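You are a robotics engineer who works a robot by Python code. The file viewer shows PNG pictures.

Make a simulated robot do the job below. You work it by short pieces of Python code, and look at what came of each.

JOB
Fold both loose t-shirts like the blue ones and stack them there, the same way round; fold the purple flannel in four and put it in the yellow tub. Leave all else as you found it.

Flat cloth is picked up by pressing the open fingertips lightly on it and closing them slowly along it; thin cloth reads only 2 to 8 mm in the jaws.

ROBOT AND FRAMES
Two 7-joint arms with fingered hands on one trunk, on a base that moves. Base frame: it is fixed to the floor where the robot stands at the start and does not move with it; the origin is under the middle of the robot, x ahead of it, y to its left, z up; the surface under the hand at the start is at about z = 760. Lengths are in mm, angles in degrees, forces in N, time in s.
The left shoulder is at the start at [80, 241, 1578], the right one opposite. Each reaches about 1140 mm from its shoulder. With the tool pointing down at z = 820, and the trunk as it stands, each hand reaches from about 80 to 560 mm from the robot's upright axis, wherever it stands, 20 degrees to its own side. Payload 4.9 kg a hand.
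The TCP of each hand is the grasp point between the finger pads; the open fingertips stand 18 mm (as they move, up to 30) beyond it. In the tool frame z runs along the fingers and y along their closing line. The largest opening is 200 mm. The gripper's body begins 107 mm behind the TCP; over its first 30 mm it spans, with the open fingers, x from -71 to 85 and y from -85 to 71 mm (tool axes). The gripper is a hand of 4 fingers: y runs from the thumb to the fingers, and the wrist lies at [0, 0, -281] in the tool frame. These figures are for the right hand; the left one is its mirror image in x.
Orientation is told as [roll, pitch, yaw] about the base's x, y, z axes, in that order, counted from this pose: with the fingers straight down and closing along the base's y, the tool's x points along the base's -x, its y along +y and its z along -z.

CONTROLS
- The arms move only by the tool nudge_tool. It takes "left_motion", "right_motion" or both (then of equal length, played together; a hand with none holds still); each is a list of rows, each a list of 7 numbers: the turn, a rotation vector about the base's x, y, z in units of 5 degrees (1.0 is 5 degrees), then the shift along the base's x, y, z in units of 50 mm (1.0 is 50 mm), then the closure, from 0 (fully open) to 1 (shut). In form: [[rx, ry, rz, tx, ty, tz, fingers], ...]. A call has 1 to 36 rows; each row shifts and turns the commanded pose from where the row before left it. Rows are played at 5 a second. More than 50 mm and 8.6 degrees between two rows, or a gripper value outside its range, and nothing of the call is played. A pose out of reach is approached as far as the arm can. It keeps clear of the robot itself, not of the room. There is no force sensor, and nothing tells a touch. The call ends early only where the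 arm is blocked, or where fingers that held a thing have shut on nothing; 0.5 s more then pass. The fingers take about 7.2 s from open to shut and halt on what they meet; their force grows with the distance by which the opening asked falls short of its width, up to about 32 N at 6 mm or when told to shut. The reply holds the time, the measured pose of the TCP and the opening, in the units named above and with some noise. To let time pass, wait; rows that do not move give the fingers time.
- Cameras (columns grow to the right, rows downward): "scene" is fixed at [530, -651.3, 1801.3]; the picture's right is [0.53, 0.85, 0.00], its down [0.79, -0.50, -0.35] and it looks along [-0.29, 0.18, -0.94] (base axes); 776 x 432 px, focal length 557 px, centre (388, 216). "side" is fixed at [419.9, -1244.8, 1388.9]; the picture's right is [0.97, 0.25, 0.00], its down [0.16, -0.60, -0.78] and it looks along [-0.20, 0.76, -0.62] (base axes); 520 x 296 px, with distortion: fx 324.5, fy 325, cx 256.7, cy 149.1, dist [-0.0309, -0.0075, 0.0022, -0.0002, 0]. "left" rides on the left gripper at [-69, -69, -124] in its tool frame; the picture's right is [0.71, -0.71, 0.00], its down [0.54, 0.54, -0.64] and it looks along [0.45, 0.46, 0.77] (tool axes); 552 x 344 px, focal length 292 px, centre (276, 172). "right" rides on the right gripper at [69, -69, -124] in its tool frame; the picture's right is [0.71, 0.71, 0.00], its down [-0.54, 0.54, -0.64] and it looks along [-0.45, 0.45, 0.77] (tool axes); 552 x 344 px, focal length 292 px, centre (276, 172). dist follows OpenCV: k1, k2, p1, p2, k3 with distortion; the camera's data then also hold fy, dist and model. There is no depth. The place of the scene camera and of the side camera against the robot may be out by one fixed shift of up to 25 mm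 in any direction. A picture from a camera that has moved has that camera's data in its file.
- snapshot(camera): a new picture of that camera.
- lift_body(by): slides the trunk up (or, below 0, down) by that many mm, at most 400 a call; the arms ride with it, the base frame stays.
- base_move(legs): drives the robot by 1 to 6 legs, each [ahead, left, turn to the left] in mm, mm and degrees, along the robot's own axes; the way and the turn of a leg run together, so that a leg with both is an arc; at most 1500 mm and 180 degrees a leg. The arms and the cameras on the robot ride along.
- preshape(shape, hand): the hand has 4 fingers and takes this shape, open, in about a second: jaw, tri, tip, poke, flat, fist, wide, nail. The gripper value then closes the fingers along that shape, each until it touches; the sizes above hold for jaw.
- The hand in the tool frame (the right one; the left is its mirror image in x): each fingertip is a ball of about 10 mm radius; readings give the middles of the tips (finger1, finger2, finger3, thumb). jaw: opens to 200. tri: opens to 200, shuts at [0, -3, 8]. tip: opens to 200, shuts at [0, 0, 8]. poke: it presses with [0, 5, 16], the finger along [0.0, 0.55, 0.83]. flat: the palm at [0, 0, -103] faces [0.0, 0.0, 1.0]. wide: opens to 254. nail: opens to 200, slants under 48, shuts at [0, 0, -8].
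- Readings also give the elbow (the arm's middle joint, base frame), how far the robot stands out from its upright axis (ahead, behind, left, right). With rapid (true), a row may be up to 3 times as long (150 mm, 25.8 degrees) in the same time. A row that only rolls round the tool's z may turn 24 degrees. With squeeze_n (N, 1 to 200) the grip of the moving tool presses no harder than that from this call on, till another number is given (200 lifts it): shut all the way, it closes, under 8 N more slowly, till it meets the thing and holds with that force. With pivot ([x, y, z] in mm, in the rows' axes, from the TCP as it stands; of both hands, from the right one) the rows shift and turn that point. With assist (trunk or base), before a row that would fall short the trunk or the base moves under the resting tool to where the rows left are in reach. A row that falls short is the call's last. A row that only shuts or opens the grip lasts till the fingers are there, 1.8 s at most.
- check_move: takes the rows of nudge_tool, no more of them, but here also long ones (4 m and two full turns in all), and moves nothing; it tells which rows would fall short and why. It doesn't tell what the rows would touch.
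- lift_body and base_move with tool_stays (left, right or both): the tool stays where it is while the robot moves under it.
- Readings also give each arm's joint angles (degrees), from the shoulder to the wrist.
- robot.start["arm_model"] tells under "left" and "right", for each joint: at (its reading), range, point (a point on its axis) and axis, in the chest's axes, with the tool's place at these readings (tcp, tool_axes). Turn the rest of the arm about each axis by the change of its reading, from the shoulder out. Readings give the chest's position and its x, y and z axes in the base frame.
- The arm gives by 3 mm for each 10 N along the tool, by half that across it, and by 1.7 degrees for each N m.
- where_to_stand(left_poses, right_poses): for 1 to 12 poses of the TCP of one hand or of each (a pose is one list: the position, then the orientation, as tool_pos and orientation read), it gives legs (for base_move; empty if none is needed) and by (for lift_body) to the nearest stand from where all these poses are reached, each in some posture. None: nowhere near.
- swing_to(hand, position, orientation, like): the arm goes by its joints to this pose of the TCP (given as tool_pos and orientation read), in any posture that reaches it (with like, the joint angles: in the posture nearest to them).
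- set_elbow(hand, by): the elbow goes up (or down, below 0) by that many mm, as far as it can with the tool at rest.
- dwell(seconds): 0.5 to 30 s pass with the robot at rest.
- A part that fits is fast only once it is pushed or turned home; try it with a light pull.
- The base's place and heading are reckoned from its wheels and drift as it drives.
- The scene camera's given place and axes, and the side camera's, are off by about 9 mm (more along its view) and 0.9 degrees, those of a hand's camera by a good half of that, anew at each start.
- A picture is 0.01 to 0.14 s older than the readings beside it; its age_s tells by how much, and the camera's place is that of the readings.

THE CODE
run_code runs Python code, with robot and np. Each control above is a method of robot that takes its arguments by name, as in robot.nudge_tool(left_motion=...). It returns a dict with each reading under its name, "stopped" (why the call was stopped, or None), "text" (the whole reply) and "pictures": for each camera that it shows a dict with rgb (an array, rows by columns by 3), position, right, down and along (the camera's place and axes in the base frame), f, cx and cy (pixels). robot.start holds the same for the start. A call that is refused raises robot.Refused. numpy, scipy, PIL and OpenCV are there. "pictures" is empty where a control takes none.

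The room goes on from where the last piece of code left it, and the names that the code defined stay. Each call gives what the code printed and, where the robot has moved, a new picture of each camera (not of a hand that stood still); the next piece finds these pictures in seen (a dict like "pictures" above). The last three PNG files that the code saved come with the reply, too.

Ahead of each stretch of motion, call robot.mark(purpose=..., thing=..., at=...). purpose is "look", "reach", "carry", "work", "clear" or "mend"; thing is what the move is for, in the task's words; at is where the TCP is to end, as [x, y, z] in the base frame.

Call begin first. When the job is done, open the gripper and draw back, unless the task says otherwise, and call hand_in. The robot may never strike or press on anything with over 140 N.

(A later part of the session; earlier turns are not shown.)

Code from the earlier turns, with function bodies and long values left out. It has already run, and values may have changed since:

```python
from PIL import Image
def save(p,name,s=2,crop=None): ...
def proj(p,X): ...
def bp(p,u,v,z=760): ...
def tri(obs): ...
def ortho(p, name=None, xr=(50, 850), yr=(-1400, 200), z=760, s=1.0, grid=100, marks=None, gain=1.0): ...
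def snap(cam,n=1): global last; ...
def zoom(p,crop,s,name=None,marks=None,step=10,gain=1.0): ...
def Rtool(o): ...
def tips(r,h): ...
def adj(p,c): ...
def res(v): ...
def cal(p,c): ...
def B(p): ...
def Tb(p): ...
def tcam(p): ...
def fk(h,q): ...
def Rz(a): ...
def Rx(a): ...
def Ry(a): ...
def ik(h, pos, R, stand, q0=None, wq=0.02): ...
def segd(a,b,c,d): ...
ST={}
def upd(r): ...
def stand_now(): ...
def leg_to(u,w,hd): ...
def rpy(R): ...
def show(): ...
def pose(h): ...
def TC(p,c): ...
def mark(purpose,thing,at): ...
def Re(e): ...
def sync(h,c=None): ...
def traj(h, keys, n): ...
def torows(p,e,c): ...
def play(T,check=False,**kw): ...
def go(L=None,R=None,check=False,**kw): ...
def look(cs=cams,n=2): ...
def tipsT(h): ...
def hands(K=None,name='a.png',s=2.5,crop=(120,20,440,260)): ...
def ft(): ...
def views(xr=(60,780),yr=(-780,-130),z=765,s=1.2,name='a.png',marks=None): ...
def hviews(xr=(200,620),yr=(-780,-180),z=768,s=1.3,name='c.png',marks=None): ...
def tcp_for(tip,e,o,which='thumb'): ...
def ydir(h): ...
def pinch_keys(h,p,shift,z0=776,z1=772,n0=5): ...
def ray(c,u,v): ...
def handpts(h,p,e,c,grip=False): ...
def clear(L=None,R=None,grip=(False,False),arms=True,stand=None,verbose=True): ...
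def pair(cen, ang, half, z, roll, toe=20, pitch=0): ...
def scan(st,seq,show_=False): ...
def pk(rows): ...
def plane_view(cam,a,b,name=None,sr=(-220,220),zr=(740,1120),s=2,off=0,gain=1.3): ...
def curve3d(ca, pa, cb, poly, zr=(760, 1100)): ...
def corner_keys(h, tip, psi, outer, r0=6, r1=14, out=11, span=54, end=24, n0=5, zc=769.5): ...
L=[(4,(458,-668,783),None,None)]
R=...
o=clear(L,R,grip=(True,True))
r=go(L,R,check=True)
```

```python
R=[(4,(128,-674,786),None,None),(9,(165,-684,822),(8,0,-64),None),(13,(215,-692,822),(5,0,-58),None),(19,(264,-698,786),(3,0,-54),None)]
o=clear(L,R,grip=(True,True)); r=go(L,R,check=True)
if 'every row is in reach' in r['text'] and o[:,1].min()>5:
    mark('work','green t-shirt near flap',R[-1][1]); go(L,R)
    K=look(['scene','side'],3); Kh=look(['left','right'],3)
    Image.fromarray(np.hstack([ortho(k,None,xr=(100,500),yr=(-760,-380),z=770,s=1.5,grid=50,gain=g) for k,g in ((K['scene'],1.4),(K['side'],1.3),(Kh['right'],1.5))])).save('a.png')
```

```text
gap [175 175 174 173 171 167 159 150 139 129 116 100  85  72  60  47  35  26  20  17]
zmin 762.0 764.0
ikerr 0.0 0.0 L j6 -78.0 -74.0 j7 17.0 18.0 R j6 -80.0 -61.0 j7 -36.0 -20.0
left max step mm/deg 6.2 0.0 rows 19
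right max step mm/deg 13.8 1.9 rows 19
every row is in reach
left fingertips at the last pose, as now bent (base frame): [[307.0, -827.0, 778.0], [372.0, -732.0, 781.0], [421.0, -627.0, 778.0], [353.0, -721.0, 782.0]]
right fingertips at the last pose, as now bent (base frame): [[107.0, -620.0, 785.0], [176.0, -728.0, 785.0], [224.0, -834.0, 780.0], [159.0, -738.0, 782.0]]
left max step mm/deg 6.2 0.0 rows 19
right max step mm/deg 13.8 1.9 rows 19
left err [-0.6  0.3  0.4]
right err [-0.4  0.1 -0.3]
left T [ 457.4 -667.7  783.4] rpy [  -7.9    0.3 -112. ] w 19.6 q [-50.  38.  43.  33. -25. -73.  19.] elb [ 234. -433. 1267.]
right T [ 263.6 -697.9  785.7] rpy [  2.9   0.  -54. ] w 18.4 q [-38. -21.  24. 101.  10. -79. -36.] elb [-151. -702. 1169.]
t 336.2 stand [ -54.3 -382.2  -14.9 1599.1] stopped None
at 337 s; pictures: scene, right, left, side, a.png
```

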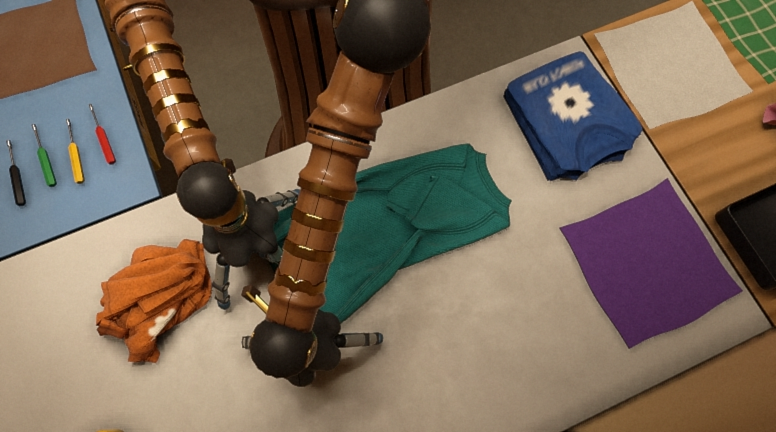

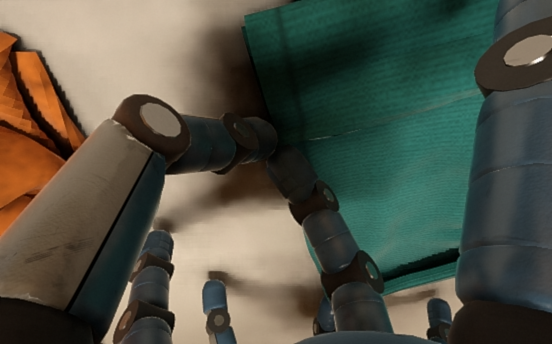

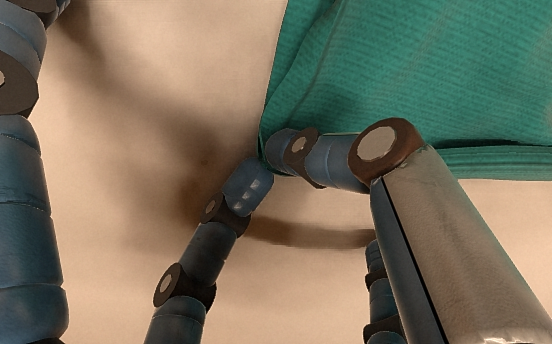

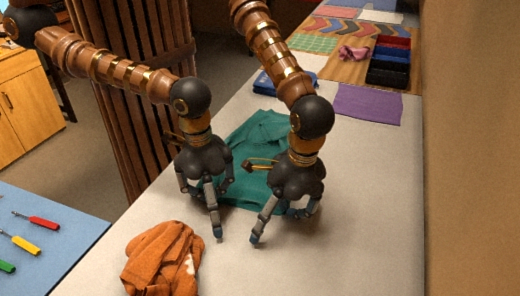

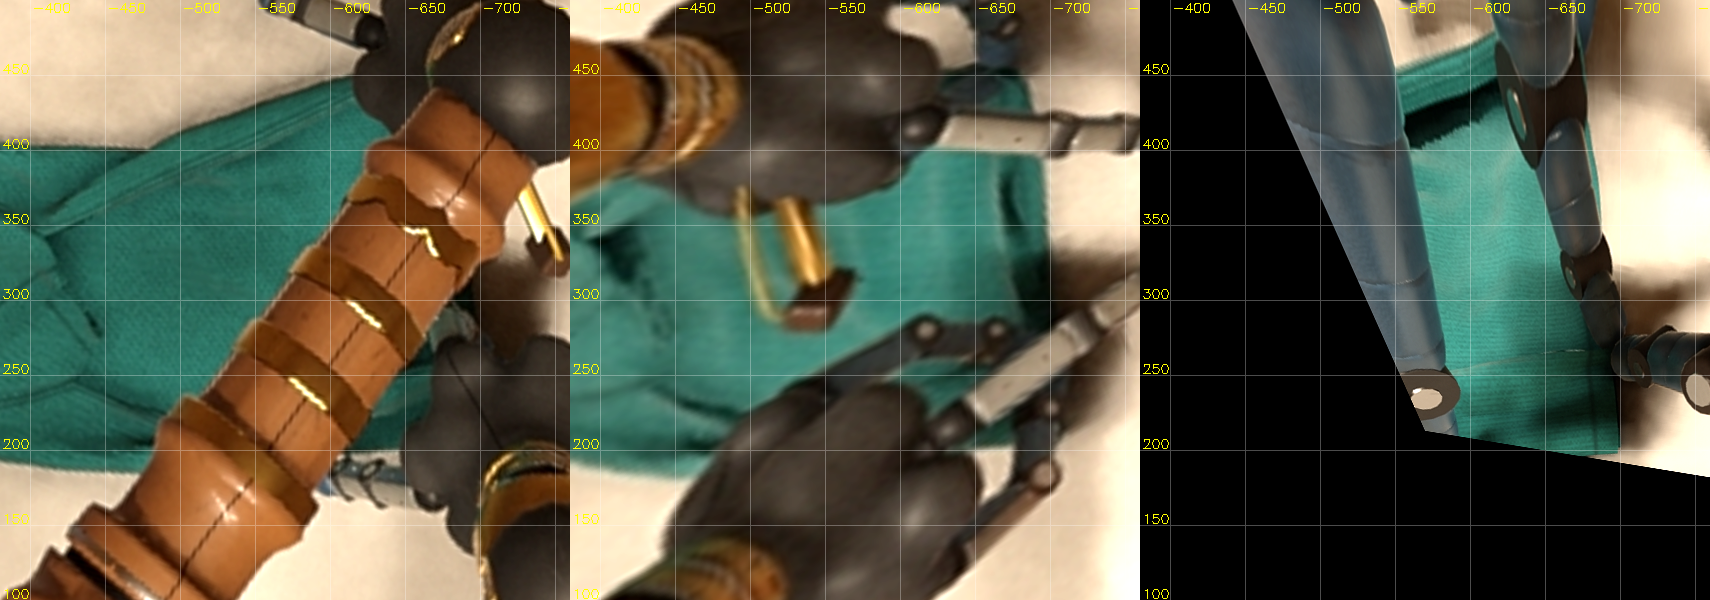

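```python
R=[(3,(275,-699,786),None,None),(7,(275,-701,790),None,0.86),(11,(262,-706,840),(6,0,-52),0.84),(18,(135,-700,865),(12,0,-50),0.82)]
L=[(13,None,None,None),(18,(432,-678,818),(-4,0,-98),None),(24,(382,-690,826),(2,0,-66),None),(30,(334,-699,789),(8,0,-52),None)]
o=clear(L,R,grip=(True,False)); r=go(L,R,check=True)
if 'every row is in reach' in r['text'] and o[:,1].min()>3:
    mark('work','green t-shirt far flap',L[-1][1]); go(L,R)
    K=look(['scene','side'],3); Kh=look(['left','right'],3)
    Image.fromarray(np.hstack([ortho(k,None,xr=(100,500),yr=(-760,-380),z=770,s=1.2,grid=50,gain=g) for k,g in ((K['scene'],1.4),(K['side'],1.3),(Kh['right'],1.5),(Kh['left'],1.3))])).save('a.png')
```

```text
gap [ 17  15   9   6   6   6   6   6   7  12  20  30  43  65  84  98 110 117 117 111 106 103 100  98  95  89  81  71  61  53  50]
zmin 762.0 765.0
ikerr 0.0 0.0 L j6 -81.0 -74.0 j7 18.0 94.0 R j6 -83.0 -70.0 j7 -41.0 -36.0
left max step mm/deg 13.8 6.3 rows 30
right max step mm/deg 26.1 1.2 rows 30
every row is in reach
left fingertips at the last pose, as now bent (base frame): [[296.0, -840.0, 784.0], [245.0, -737.0, 789.0], [180.0, -642.0, 784.0], [227.0, -747.0, 784.0]]
right fingertips at the last pose, as now bent (base frame): [[-28.0, -609.0, 864.0], [47.0, -713.0, 865.0], [103.0, -814.0, 859.0], [32.0, -722.0, 859.0]]
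left max step mm/deg 13.8 6.3 rows 30
right max step mm/deg 26.1 1.2 rows 30
left err [-0.7  0.8  1.2]
right err [-0.1 -0.1  0.2]
left T [ 333.3 -698.2  790.2] rpy [  8.    0.3 -52.2] w 19.6 q [-83.  28.  54.  56. -31. -75.  94.] elb [  86. -404. 1215.]
right T [ 134.9 -700.1  865.2] rpy [ 11.7  -0.2 -50.1] w 35.6 q [-33. -45.  20. 122.  21. -71. -40.] elb [-309. -739. 1253.]
t 343.3 stand [ -54.3 -382.2  -14.9 1598.4] stopped None
at 343 s; pictures: scene, right, left, side, a.png
```

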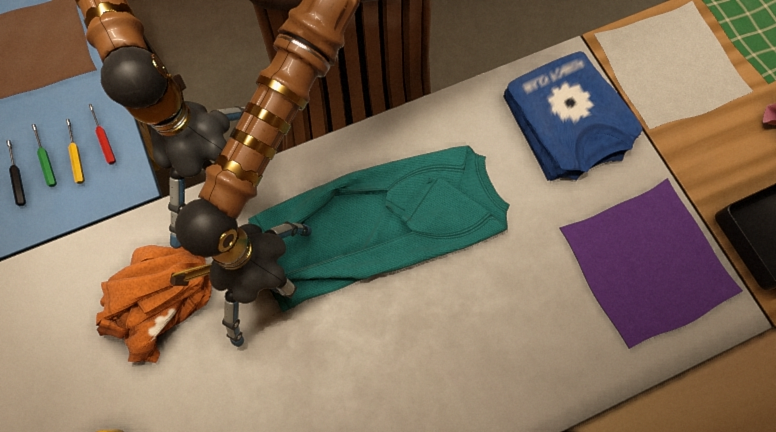

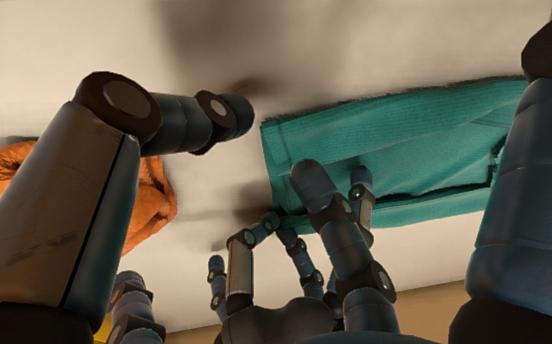

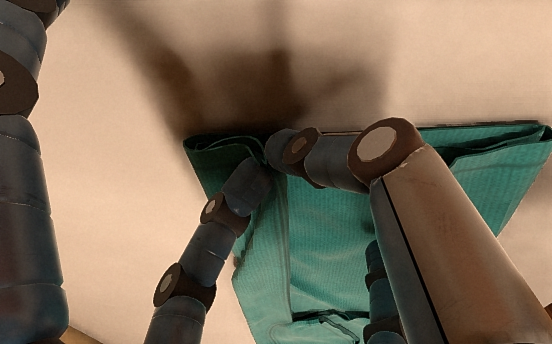

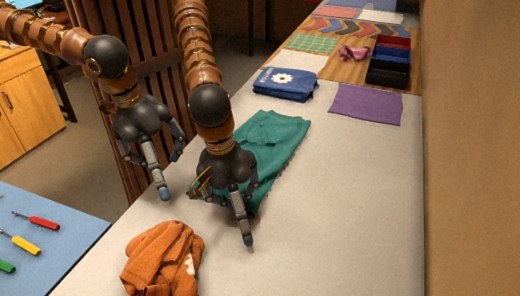

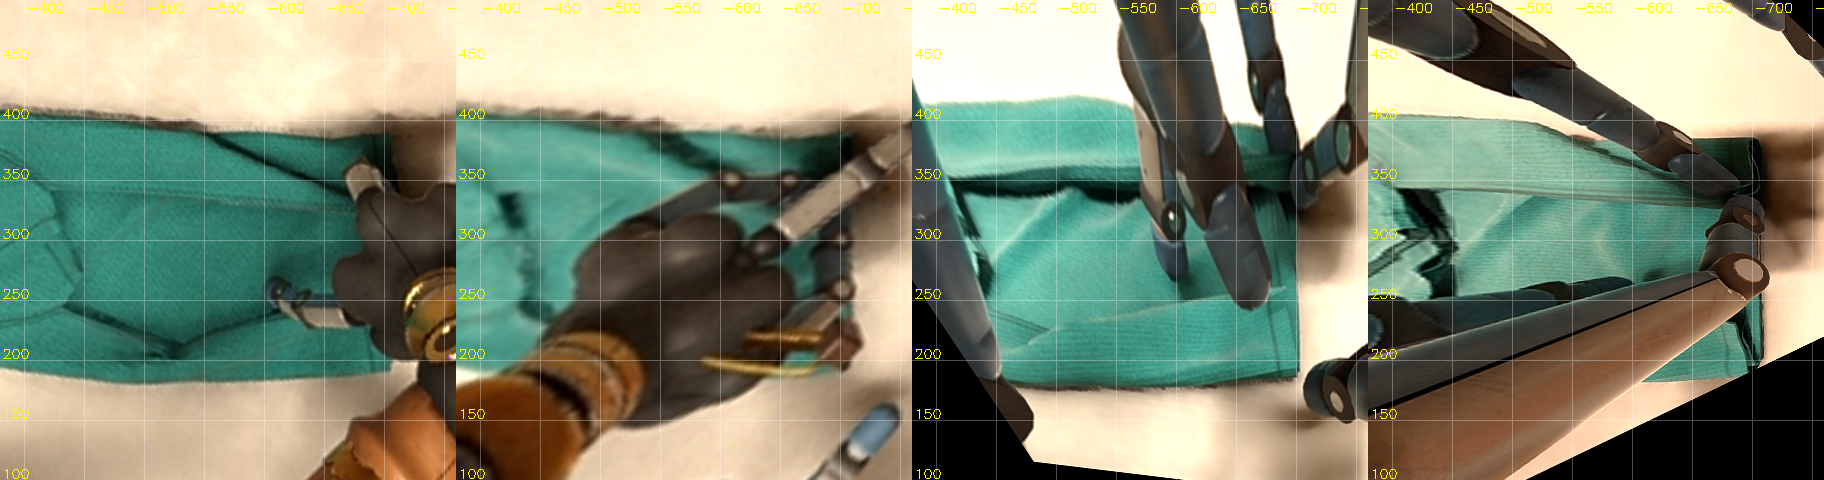

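```python
L=[(4,(332,-700,793),None,0.86),(8,(345,-706,835),(4,0,-58),0.83),(16,(372,-680,850),(-8,0,-90),0.83)]
R=[(6,None,None,None),(16,(180,-680,862),(10,0,-108),0.83)]
o=clear(L,R); r=go(L,R,check=True)
if 'every row is in reach' in r['text'] and o[:,1].min()>3:
    mark('reach','green t-shirt hem corners',(365,-685,778)); go(L,R)
    K=look(['scene','side'],3); Kh=look(['left','right'],3)
    Image.fromarray(np.hstack([ortho(k,None,xr=(140,460),yr=(-760,-440),z=770,s=1.5,grid=50,gain=g) for k,g in ((K['scene'],1.4),(K['side'],1.3),(Kh['right'],1.5),(Kh['left'],1.3))])).save('a.png')
```

```text
gap [50 50 50 49 50 53 60 68 78 80 78 71 63 57 56 57 58]
zmin 767.0 837.0
ikerr 0.0 0.0 L j6 -90.0 -75.0 j7 43.0 94.0 R j6 -75.0 -70.0 j7 -40.0 10.0
left max step mm/deg 14.4 5.9 rows 16
right max step mm/deg 7.3 8.6 rows 16
every row is in reach
left fingertips at the last pose, as now bent (base frame): [[261.0, -842.0, 845.0], [286.0, -729.0, 848.0], [292.0, -614.0, 845.0], [265.0, -726.0, 849.0]]
right fingertips at the last pose, as now bent (base frame): [[148.0, -573.0, 873.0], [112.0, -716.0, 859.0], [22.0, -834.0, 876.0], [64.0, -693.0, 850.0]]
left max step mm/deg 14.4 5.9 rows 16
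right max step mm/deg 7.3 8.6 rows 16
left err [-0.6  0.7  0.9]
right err [-0.  -0.5  0.3]
left T [ 371.4 -679.3  850.9] rpy [ -8.1   0.4 -90. ] w 34.0 q [-73.  27.  51.  65. -16. -90.  42.] elb [ 122. -397. 1213.]
right T [ 180.  -680.5  862.3] rpy [   9.9    0.  -107.9] w 35.6 q [ -7. -36.   1. 122.  -1. -76.   9.] elb [-269. -605. 1213.]
t 347.0 stand [ -54.3 -382.2  -14.9 1598.5] stopped None
at 347 s; pictures: scene, right, left, side, a.png
```

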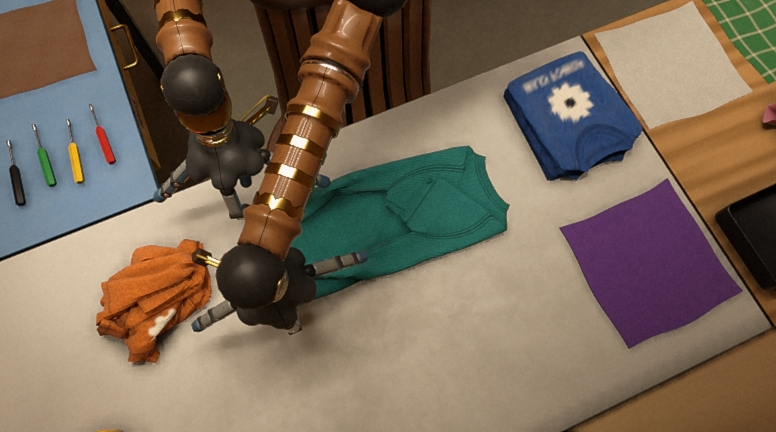

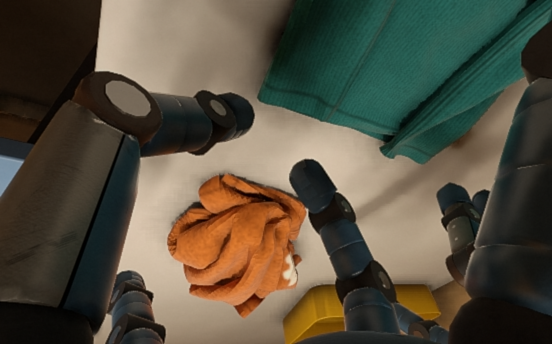

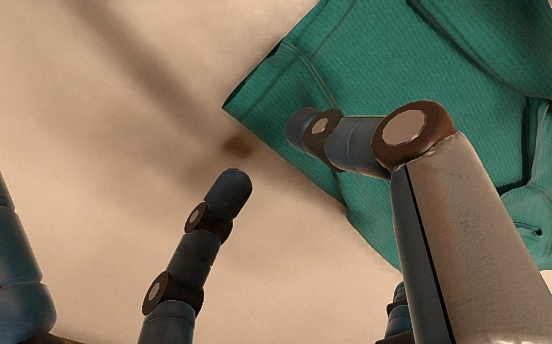

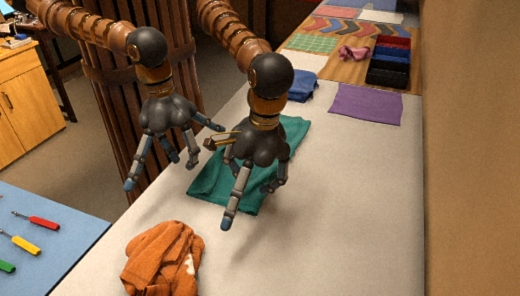

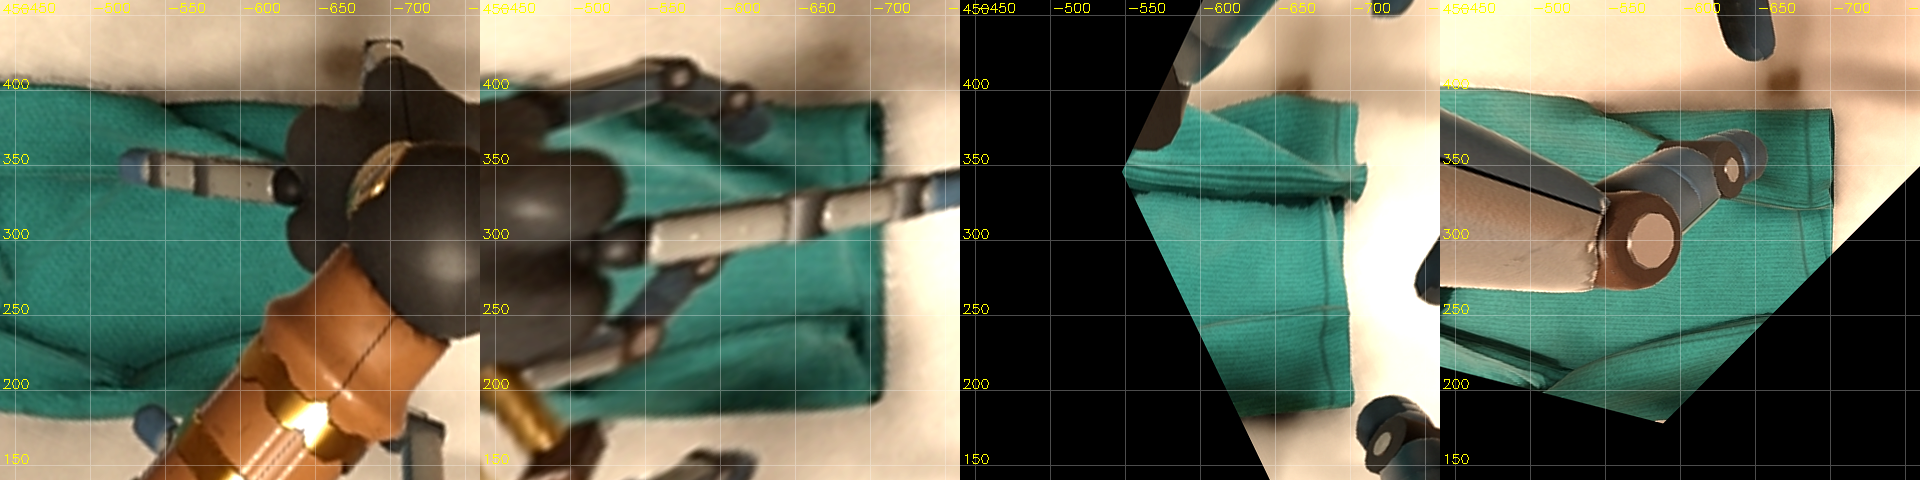

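```python
L=corner_keys('left',(388,-685),-92,'f2',r0=8,r1=20,span=56,end=22,n0=6)
R=corner_keys('right',(188,-679),-106,'thumb',r0=8,r1=20,span=56,end=22,n0=6)
o=clear(L,R); r=go(L,R,check=True)
if 'every row is in reach' in r['text'] and o[:,1].min()>3:
    mark('reach','green t-shirt hem corners',L[-2][1]); go(L,R,squeeze_n=9); ft()
    Kh=hands(name='b.png',s=2.2,crop=(100,20,460,270))
```

```text
gap [58 56 52 46 40 35 31 32 34 35 37 40 45 49 53 53 53 53 53]
zmin 755.0 755.0
ikerr 0.0 0.0 L j6 -90.0 -78.0 j7 36.0 43.0 R j6 -75.0 -53.0 j7 8.0 10.0
left max step mm/deg 16.3 2.8 rows 18
right max step mm/deg 19.9 2.8 rows 18
every row is in reach
left fingertips at the last pose, as now bent (base frame): [[243.0, -875.0, 792.0], [286.0, -734.0, 763.0], [293.0, -587.0, 792.0], [236.0, -725.0, 781.0]]
right fingertips at the last pose, as now bent (base frame): [[177.0, -582.0, 789.0], [148.0, -727.0, 781.0], [60.0, -847.0, 792.0], [102.0, -706.0, 762.0]]
left max step mm/deg 16.3 2.8 rows 18
right max step mm/deg 19.9 2.8 rows 18
left err [-0.5  1.   0.9]
right err [-0.  -0.2  0.3]
left T [ 357.9 -683.   779.7] rpy [-19.9   0.3 -92.3] w 20.4 q [-57.  37.  52.  35. -19. -80.  36.] elb [ 204. -437. 1258.]
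right T [ 216.4 -687.3  779.1] rpy [  19.8   -0.2 -105.9] w 20.8 q [ -7. -34.   1. 107.  -3. -53.   9.] elb [-254. -607. 1205.]
t 350.8 stand [ -54.3 -382.2  -14.9 1599.2] stopped None
tips L [-123.2   -0.2    4.3   -0.1    8.6    2.7  117.6    0.4    6.6    0.1  -14.8    4.4] 
tips R [ 116.     0.3    6.3    0.6    8.9    2.4 -126.9    0.2    2.7   -0.3  -12.8    3.7]
at 351 s; pictures: scene, right, left, side, b.png
```

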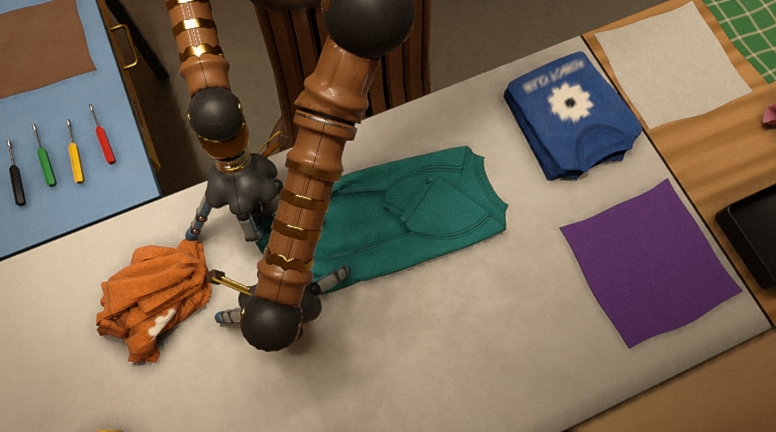

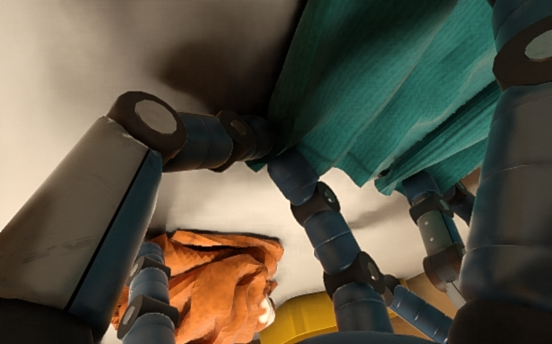

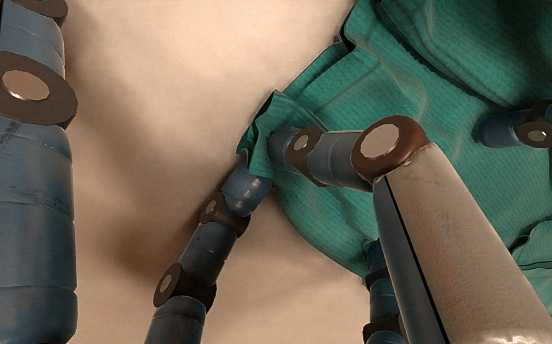

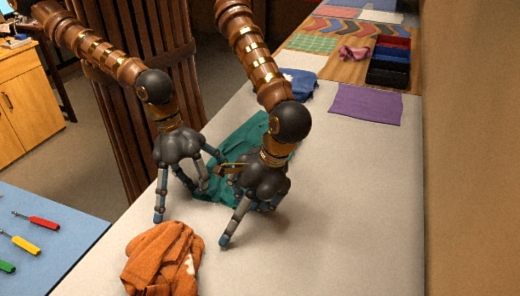

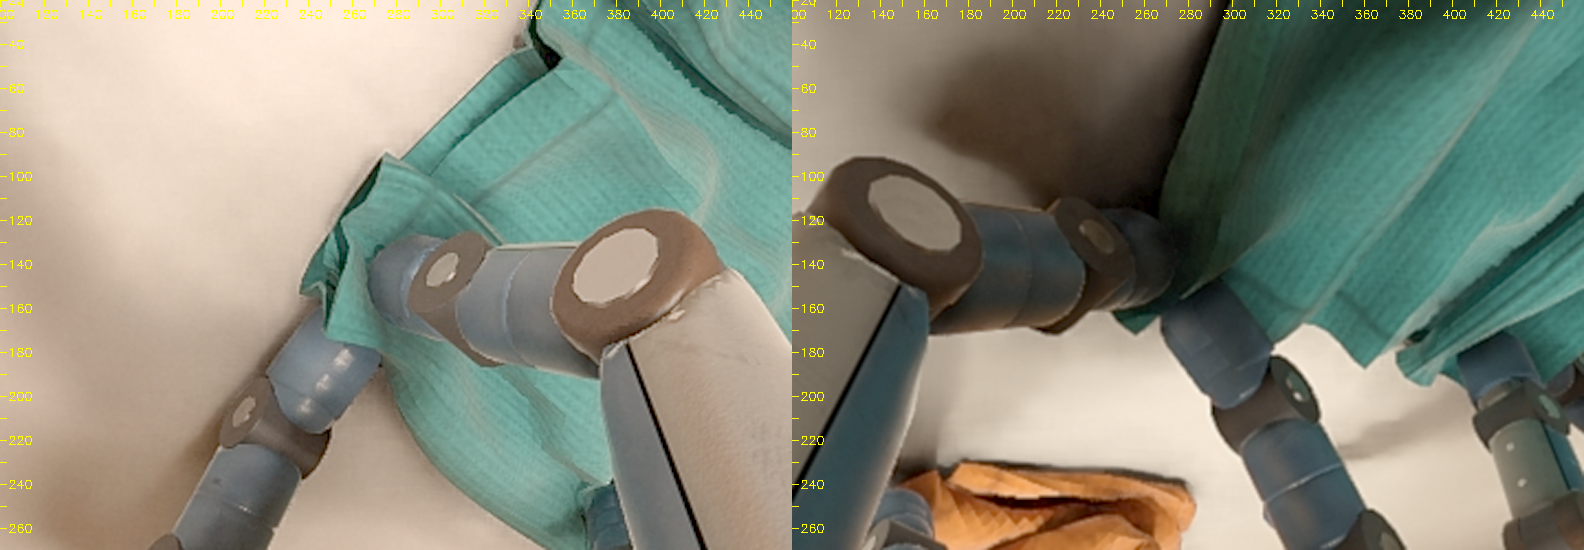

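```python
def two(rows):
    # rows: (row, centre u, w, half, z, eL, eR[, ang])
    L=[];R=[]
    for r in rows:
        a=np.radians(r[7] if len(r)>7 else 0); d=np.array([np.cos(a),np.sin(a),0])*r[3]; c=np.array([r[1],r[2],r[4]],float)
        L.append((r[0],c+d,r[5],None)); R.append((r[0],c-d,r[6],None))
    return L,R
L,R=two([(4,288,-668,77,818,(-18,0,-92),(18,0,-104)),(9,291,-595,80,866,(-17,0,-92),(17,0,-98)),(16,296,-460,80,878,(-16,0,-92),(17,0,-92)),(23,301,-335,80,864,(-16,3,-92),(18,3,-90)),(29,304,-248,80,812,(-16,4,-92),(20,4,-90))])
o=clear(L,R,grip=(True,True)); r=go(L,R,check=True)
if 'every row is in reach' in r['text'] and o[:,1].min()>3:
    mark('work','green t-shirt hem',L[-1][1]); go(L,R)
    K=views(xr=(120,480),yr=(-560,-140),z=778,s=1.8)
```

```text
gap [53 54 56 58 60 60 61 61 62 62 63 63 62 62 61 61 61 61 61 61 61 61 62 62 62 62 63 63 64 64]
zmin 756.0 756.0
ikerr 0.0 0.0 L j6 -108.0 -80.0 j7 34.0 38.0 R j6 -72.0 -53.0 j7 9.0 50.0
left max step mm/deg 22.3 0.7 rows 29
right max step mm/deg 22.3 1.4 rows 29
every row is in reach
left fingertips at the last pose, as now bent (base frame): [[326.0, -422.0, 800.0], [355.0, -302.0, 807.0], [365.0, -185.0, 816.0], [333.0, -299.0, 813.0]]
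right fingertips at the last pose, as now bent (base frame): [[206.0, -166.0, 814.0], [198.0, -282.0, 813.0], [173.0, -407.0, 802.0], [178.0, -279.0, 804.0]]
left max step mm/deg 22.3 0.7 rows 29
right max step mm/deg 22.3 1.4 rows 29
left err [-0.3  1.   0.8]
right err [-0.4 -0.2  0.8]
left T [ 383.7 -247.   812.8] rpy [-15.9   4.1 -92. ] w 16.8 q [-78. -19.  56.  94.  21. -99.  34.] elb [ 124.  -48. 1169.]
right T [ 223.6 -248.2  812.8] rpy [ 19.8   4.1 -90. ] w 20.4 q [-15. -12. -53.  92. -24. -70.  57.] elb [-110. -603. 1157.]
t 357.7 stand [ -54.3 -382.2  -14.9 1599.1] stopped None
at 358 s; pictures: scene, right, left, side, a.png
```

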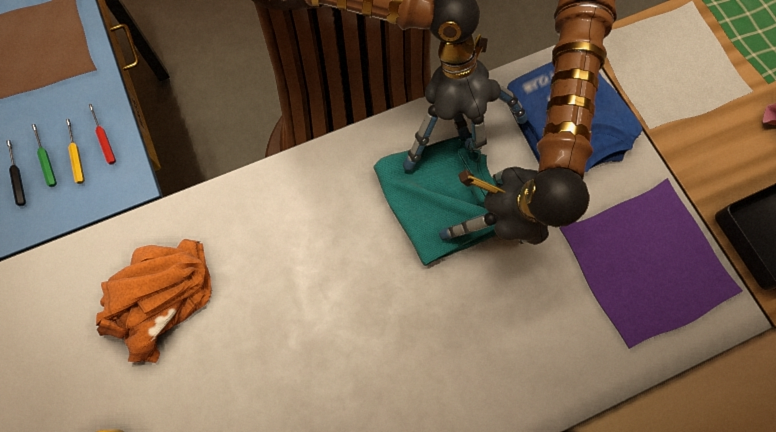

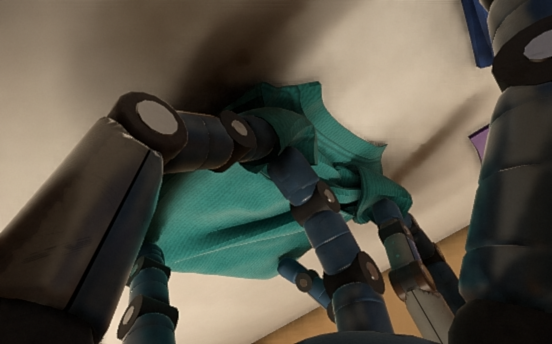

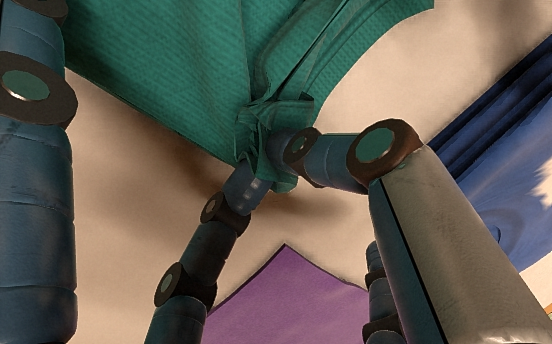

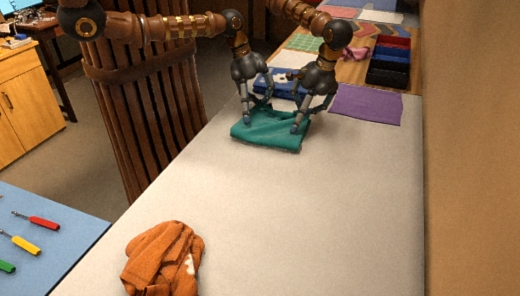

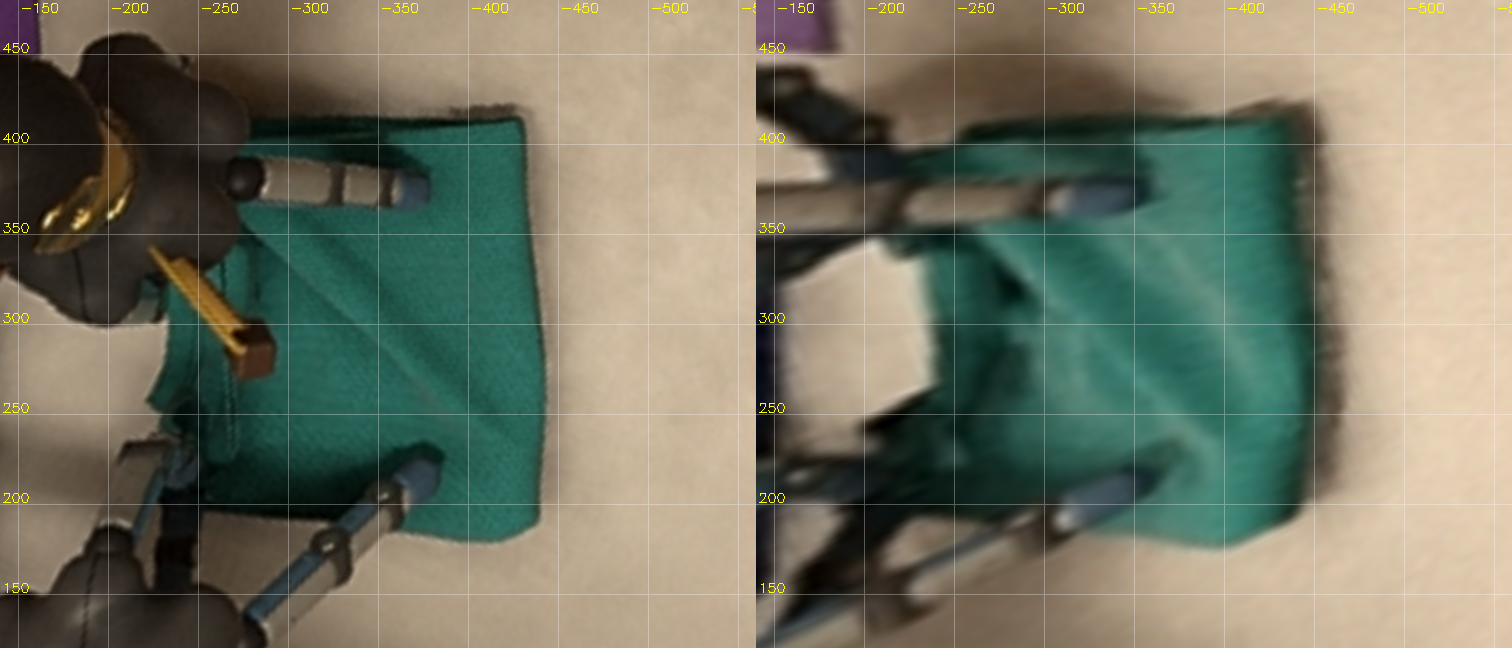

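```python
mark('clear','green t-shirt',(388,-243,905))
go([(5,(388,-243,816),None,0.84)],[(5,(219,-244,816),None,0.84)])
upd(robot.lift_body(by=90)); sync('left'); sync('right')
L=[(13,(402,-416,832),(-24,0,-108),0.8)]
R=[(13,(200,-420,832),(24,0,-72),0.8)]
o=clear(L,R); r=go(L,R,check=True)
if 'every row is in reach' in r['text'] and o[:,1].min()>3:
    mark('reach','green t-shirt fold corners',(392,-412,783)); go(L,R)
    Kh=look(['left','right'])
    Image.fromarray(np.hstack([ortho(Kh[c],None,xr=(150,450),yr=(-480,-200),z=778,s=2.6,grid=25,gain=1.2,marks=list(tipsT(c))) for c in Kh])).save('b.png')
    print(tipsT('left').round(),tipsT('right').round())
```

```text
left max step mm/deg 2.2 0.0 rows 5
right max step mm/deg 2.2 0.0 rows 5
left err [-0.2  1.1  0.7]
right err [-0.5  0.1  0.2]
left T [ 387.8 -241.9  816.7] rpy [-15.9   4.1 -92. ] w 31.6 q [ -77.  -19.   57.   94.   21. -100.   34.] elb [ 123.  -47. 1169.]
right T [ 218.5 -243.9  816.2] rpy [ 19.8   4.1 -90. ] w 30.8 q [-15. -12. -53.  92. -24. -70.  58.] elb [-110. -603. 1157.]
t 359.5 stand [ -54.3 -382.2  -14.9 1599.1] stopped None
gap [51 51 53 56 60 64 70 75 76 85 91 94 97 97]
zmin 800.0 800.0
ikerr 0.0 0.0 L j6 -100.0 -93.0 j7 1.0 34.0 R j6 -71.0 -46.0 j7 21.0 61.0
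left max step mm/deg 21.9 2.1 rows 13
right max step mm/deg 22.1 2.1 rows 13
every row is in reach
left fingertips at the last pose, as now bent (base frame): [[284.0, -604.0, 843.0], [361.0, -480.0, 815.0], [408.0, -344.0, 843.0], [318.0, -459.0, 836.0]]
right fingertips at the last pose, as now bent (base frame): [[110.0, -306.0, 844.0], [167.0, -444.0, 835.0], [163.0, -590.0, 842.0], [122.0, -452.0, 815.0]]
left max step mm/deg 21.9 2.1 rows 13
right max step mm/deg 22.1 2.1 rows 13
left err [-0.6 -1.6  0.4]
right err [-0.4 -0.7  0.1]
left T [ 401.4 -417.6  832.4] rpy [ -24.    -0.1 -108. ] w 38.0 q [-61.  20.  66.  59. -20. -93.   0.] elb [ 162. -326. 1276.]
right T [ 199.6 -420.7  832.1] rpy [ 23.9   0.2 -72.1] w 38.4 q [-28. -28. -18.  96. -17. -46.  19.] elb [-218. -663. 1278.]
t 364.8 stand [ -54.3 -382.2  -14.9 1689.3] stopped None
[[ 362. -557.  843.]
 [ 423. -426.  813.]
 [ 450. -283.  842.]
 [ 373. -408.  837.]] [[ 149. -283.  844.]
 [ 227. -411.  836.]
 [ 239. -558.  842.]
 [ 177. -428.  813.]]
at 365 s; pictures: scene, right, left, side, b.png
```

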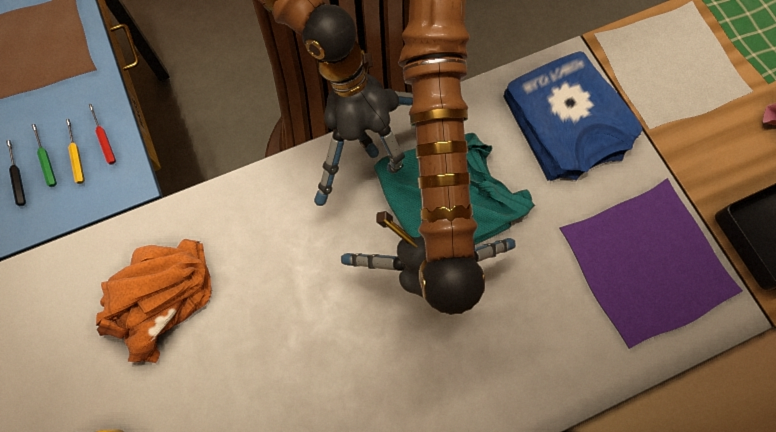

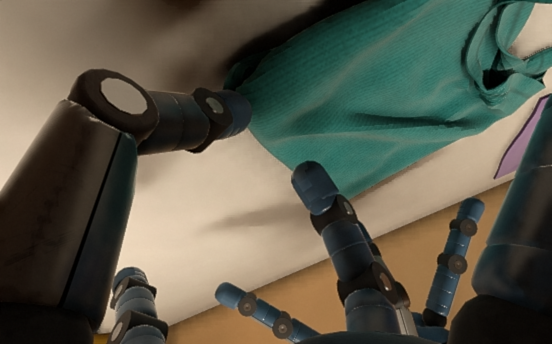

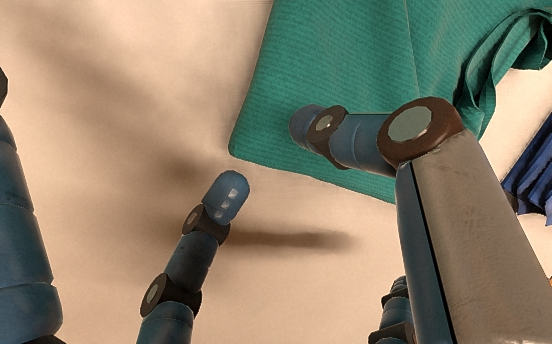

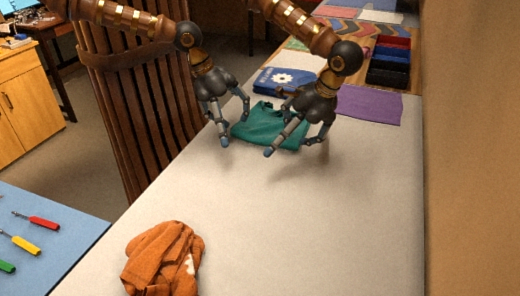

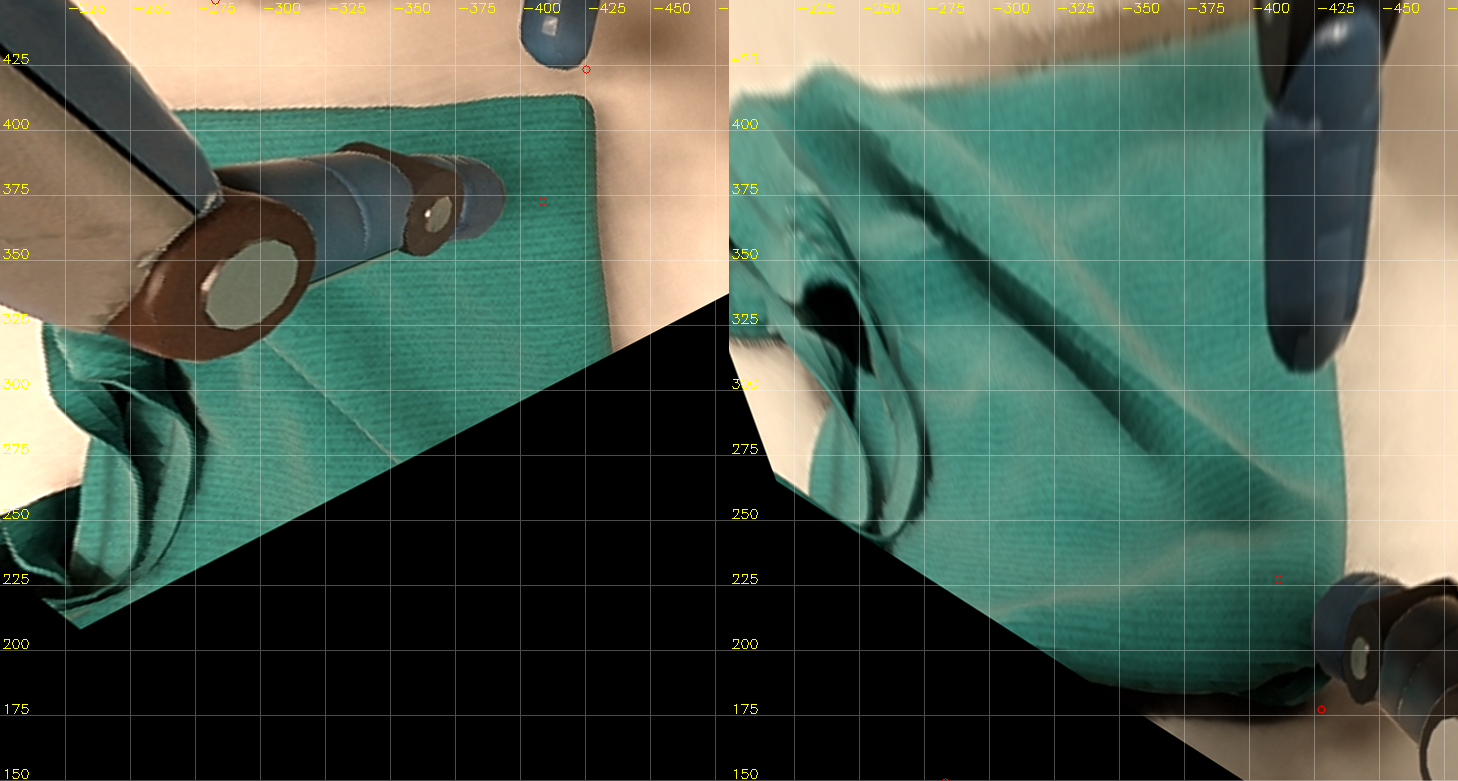

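```python
mark('reach','green t-shirt fold corners',(391,-407,783))
L=[(5,(402,-411,790),None,0.8),(8,(398,-410,786),None,0.9),(12,(392,-408,783),None,1.0),(15,(391,-407,783),None,1.0),(17,None,None,1.0),(22,(392,-400,820),None,1.0)]
R=[(5,(195,-412,790),None,0.8),(8,(199,-411,786),None,0.9),(12,(206,-409,783),None,1.0),(15,(207,-408,783),None,1.0),(17,None,None,1.0),(22,(206,-401,820),None,1.0)]
go(L,R,squeeze_n=10); ft()
Kh=hands(name='b.png',s=2.2,crop=(100,20,460,270))
```

```text
left max step mm/deg 12.0 0.0 rows 22
right max step mm/deg 12.2 0.0 rows 22
left err [-0.5 -1.4  0.2]
right err [ 0.  -0.3  0.1]
left T [ 391.5 -401.4  820.2] rpy [ -24.    -0.1 -108. ] w 20.8 q [-63.  18.  68.  60. -18. -92.  -0.] elb [ 154. -314. 1270.]
right T [ 206.  -401.3  820.1] rpy [ 23.9   0.2 -72.1] w 22.4 q [-26. -26. -21.  92. -19. -45.  21.] elb [-202. -652. 1271.]
t 369.6 stand [ -54.3 -382.2  -14.9 1689.2] stopped None
tips L [-115.4   -0.1    6.1    0.4    8.9    1.8  115.2    0.9    5.9    0.2  -14.3    3.9] 
tips R [ 115.9    0.     5.8   -1.5   11.     2.6 -116.     0.1    6.1    0.5  -13.3    3.7]
at 370 s; pictures: scene, right, left, side, b.png
```

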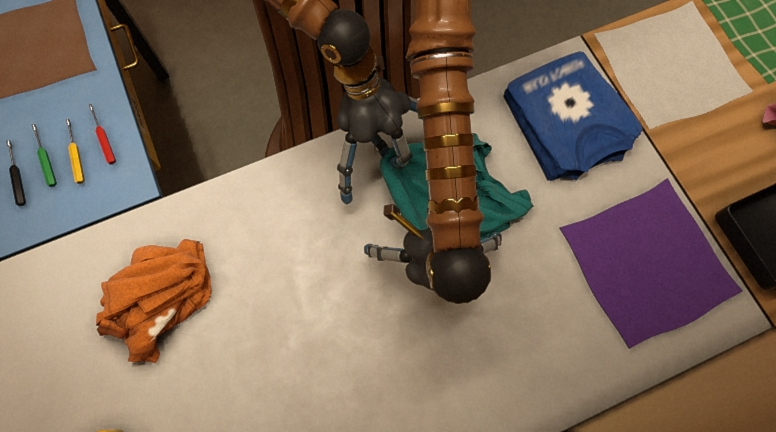

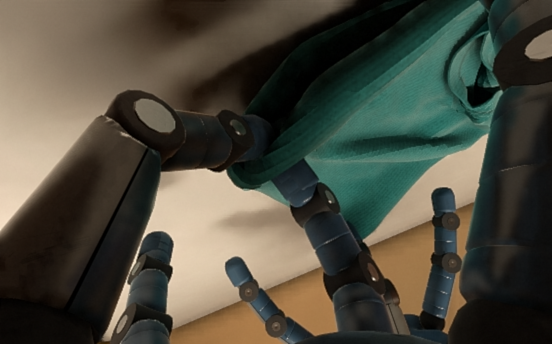

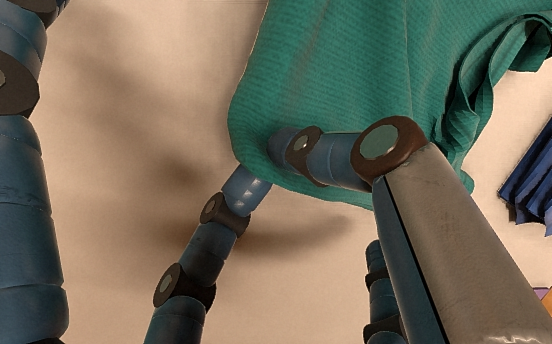

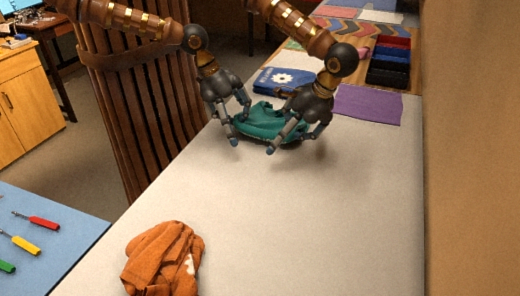

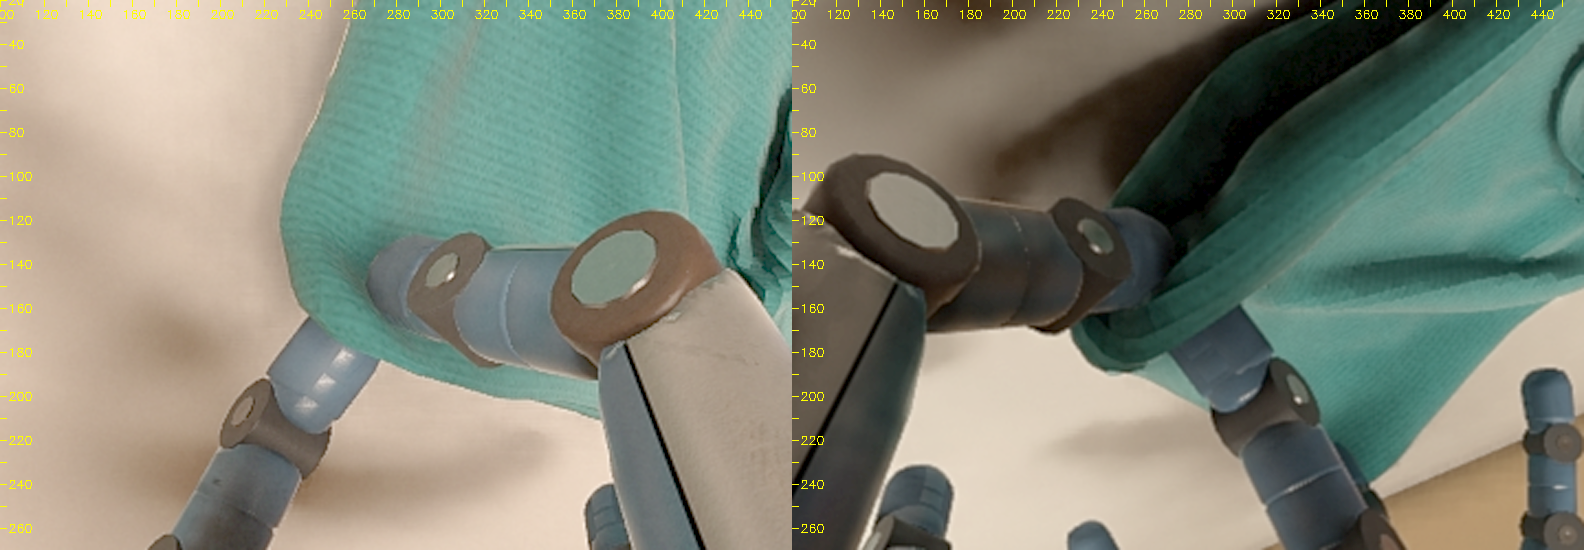

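```python
def pk(rows,toe=18):
    L=[];R=[]
    for r in rows:
        (pl,el),(pr,er)=pair(*r[1:6],toe=toe,pitch=0); L.append((r[0],pl,el,None)); R.append((r[0],pr,er,None))
    return L,R
L,R=pk([(7,(302,-372),0,94,930,20),(16,(318,-305),14,94,1062,12)])
o=clear(L,R,grip=(True,True)); r=go(L,R,check=True)
if 'every row is in reach' in r['text'] and o[:,1].min()>3:
    mark('carry','green t-shirt',L[-1][1]); go(L,R)
    K=look(['side','scene'],5)
    a=plane_view(K['side'],pose('right')[0],pose('left')[0],None,off=12,s=2)
    Image.fromarray(np.hstack([a,zoom(K['scene'],(380,60,600,256),3.88,gain=1.6)[:760]])).save('c.png')
```

```text
gap [84 85 85 84 72 65 64 69 75 84 81 75 69 64 61 58 57]
zmin 797.0 797.0
ikerr 0.0 0.0 L j6 -114.0 -92.0 j7 0.0 40.0 R j6 -96.0 -45.0 j7 9.0 22.0
left max step mm/deg 23.7 2.6 rows 16
right max step mm/deg 21.6 2.6 rows 16
every row is in reach
left fingertips at the last pose, as now bent (base frame): [[343.0, -452.0, 1056.0], [376.0, -341.0, 1059.0], [390.0, -227.0, 1057.0], [353.0, -337.0, 1061.0]]
right fingertips at the last pose, as now bent (base frame): [[134.0, -254.0, 1057.0], [190.0, -357.0, 1063.0], [230.0, -466.0, 1056.0], [170.0, -366.0, 1056.0]]
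left max step mm/deg 23.7 2.6 rows 16
right max step mm/deg 21.6 2.6 rows 16
left err [-0.   0.   0.5]
right err [ 0.  -0.   0.7]
left T [ 409.2 -282.2 1062.5] rpy [-12.3   0.  -94.1] w 20.8 q [ -86.  -20.   67.  115.   27. -115.   39.] elb [ 148.  -40. 1264.]
right T [ 226.8 -327.8 1062.7] rpy [ 12.    0.1 -57.8] w 20.0 q [-28. -15. -31. 121. -10. -96.   8.] elb [-127. -634. 1248.]
t 374.0 stand [ -54.3 -382.2  -14.9 1688.9] stopped None
at 374 s; pictures: scene, right, left, side, c.png
```

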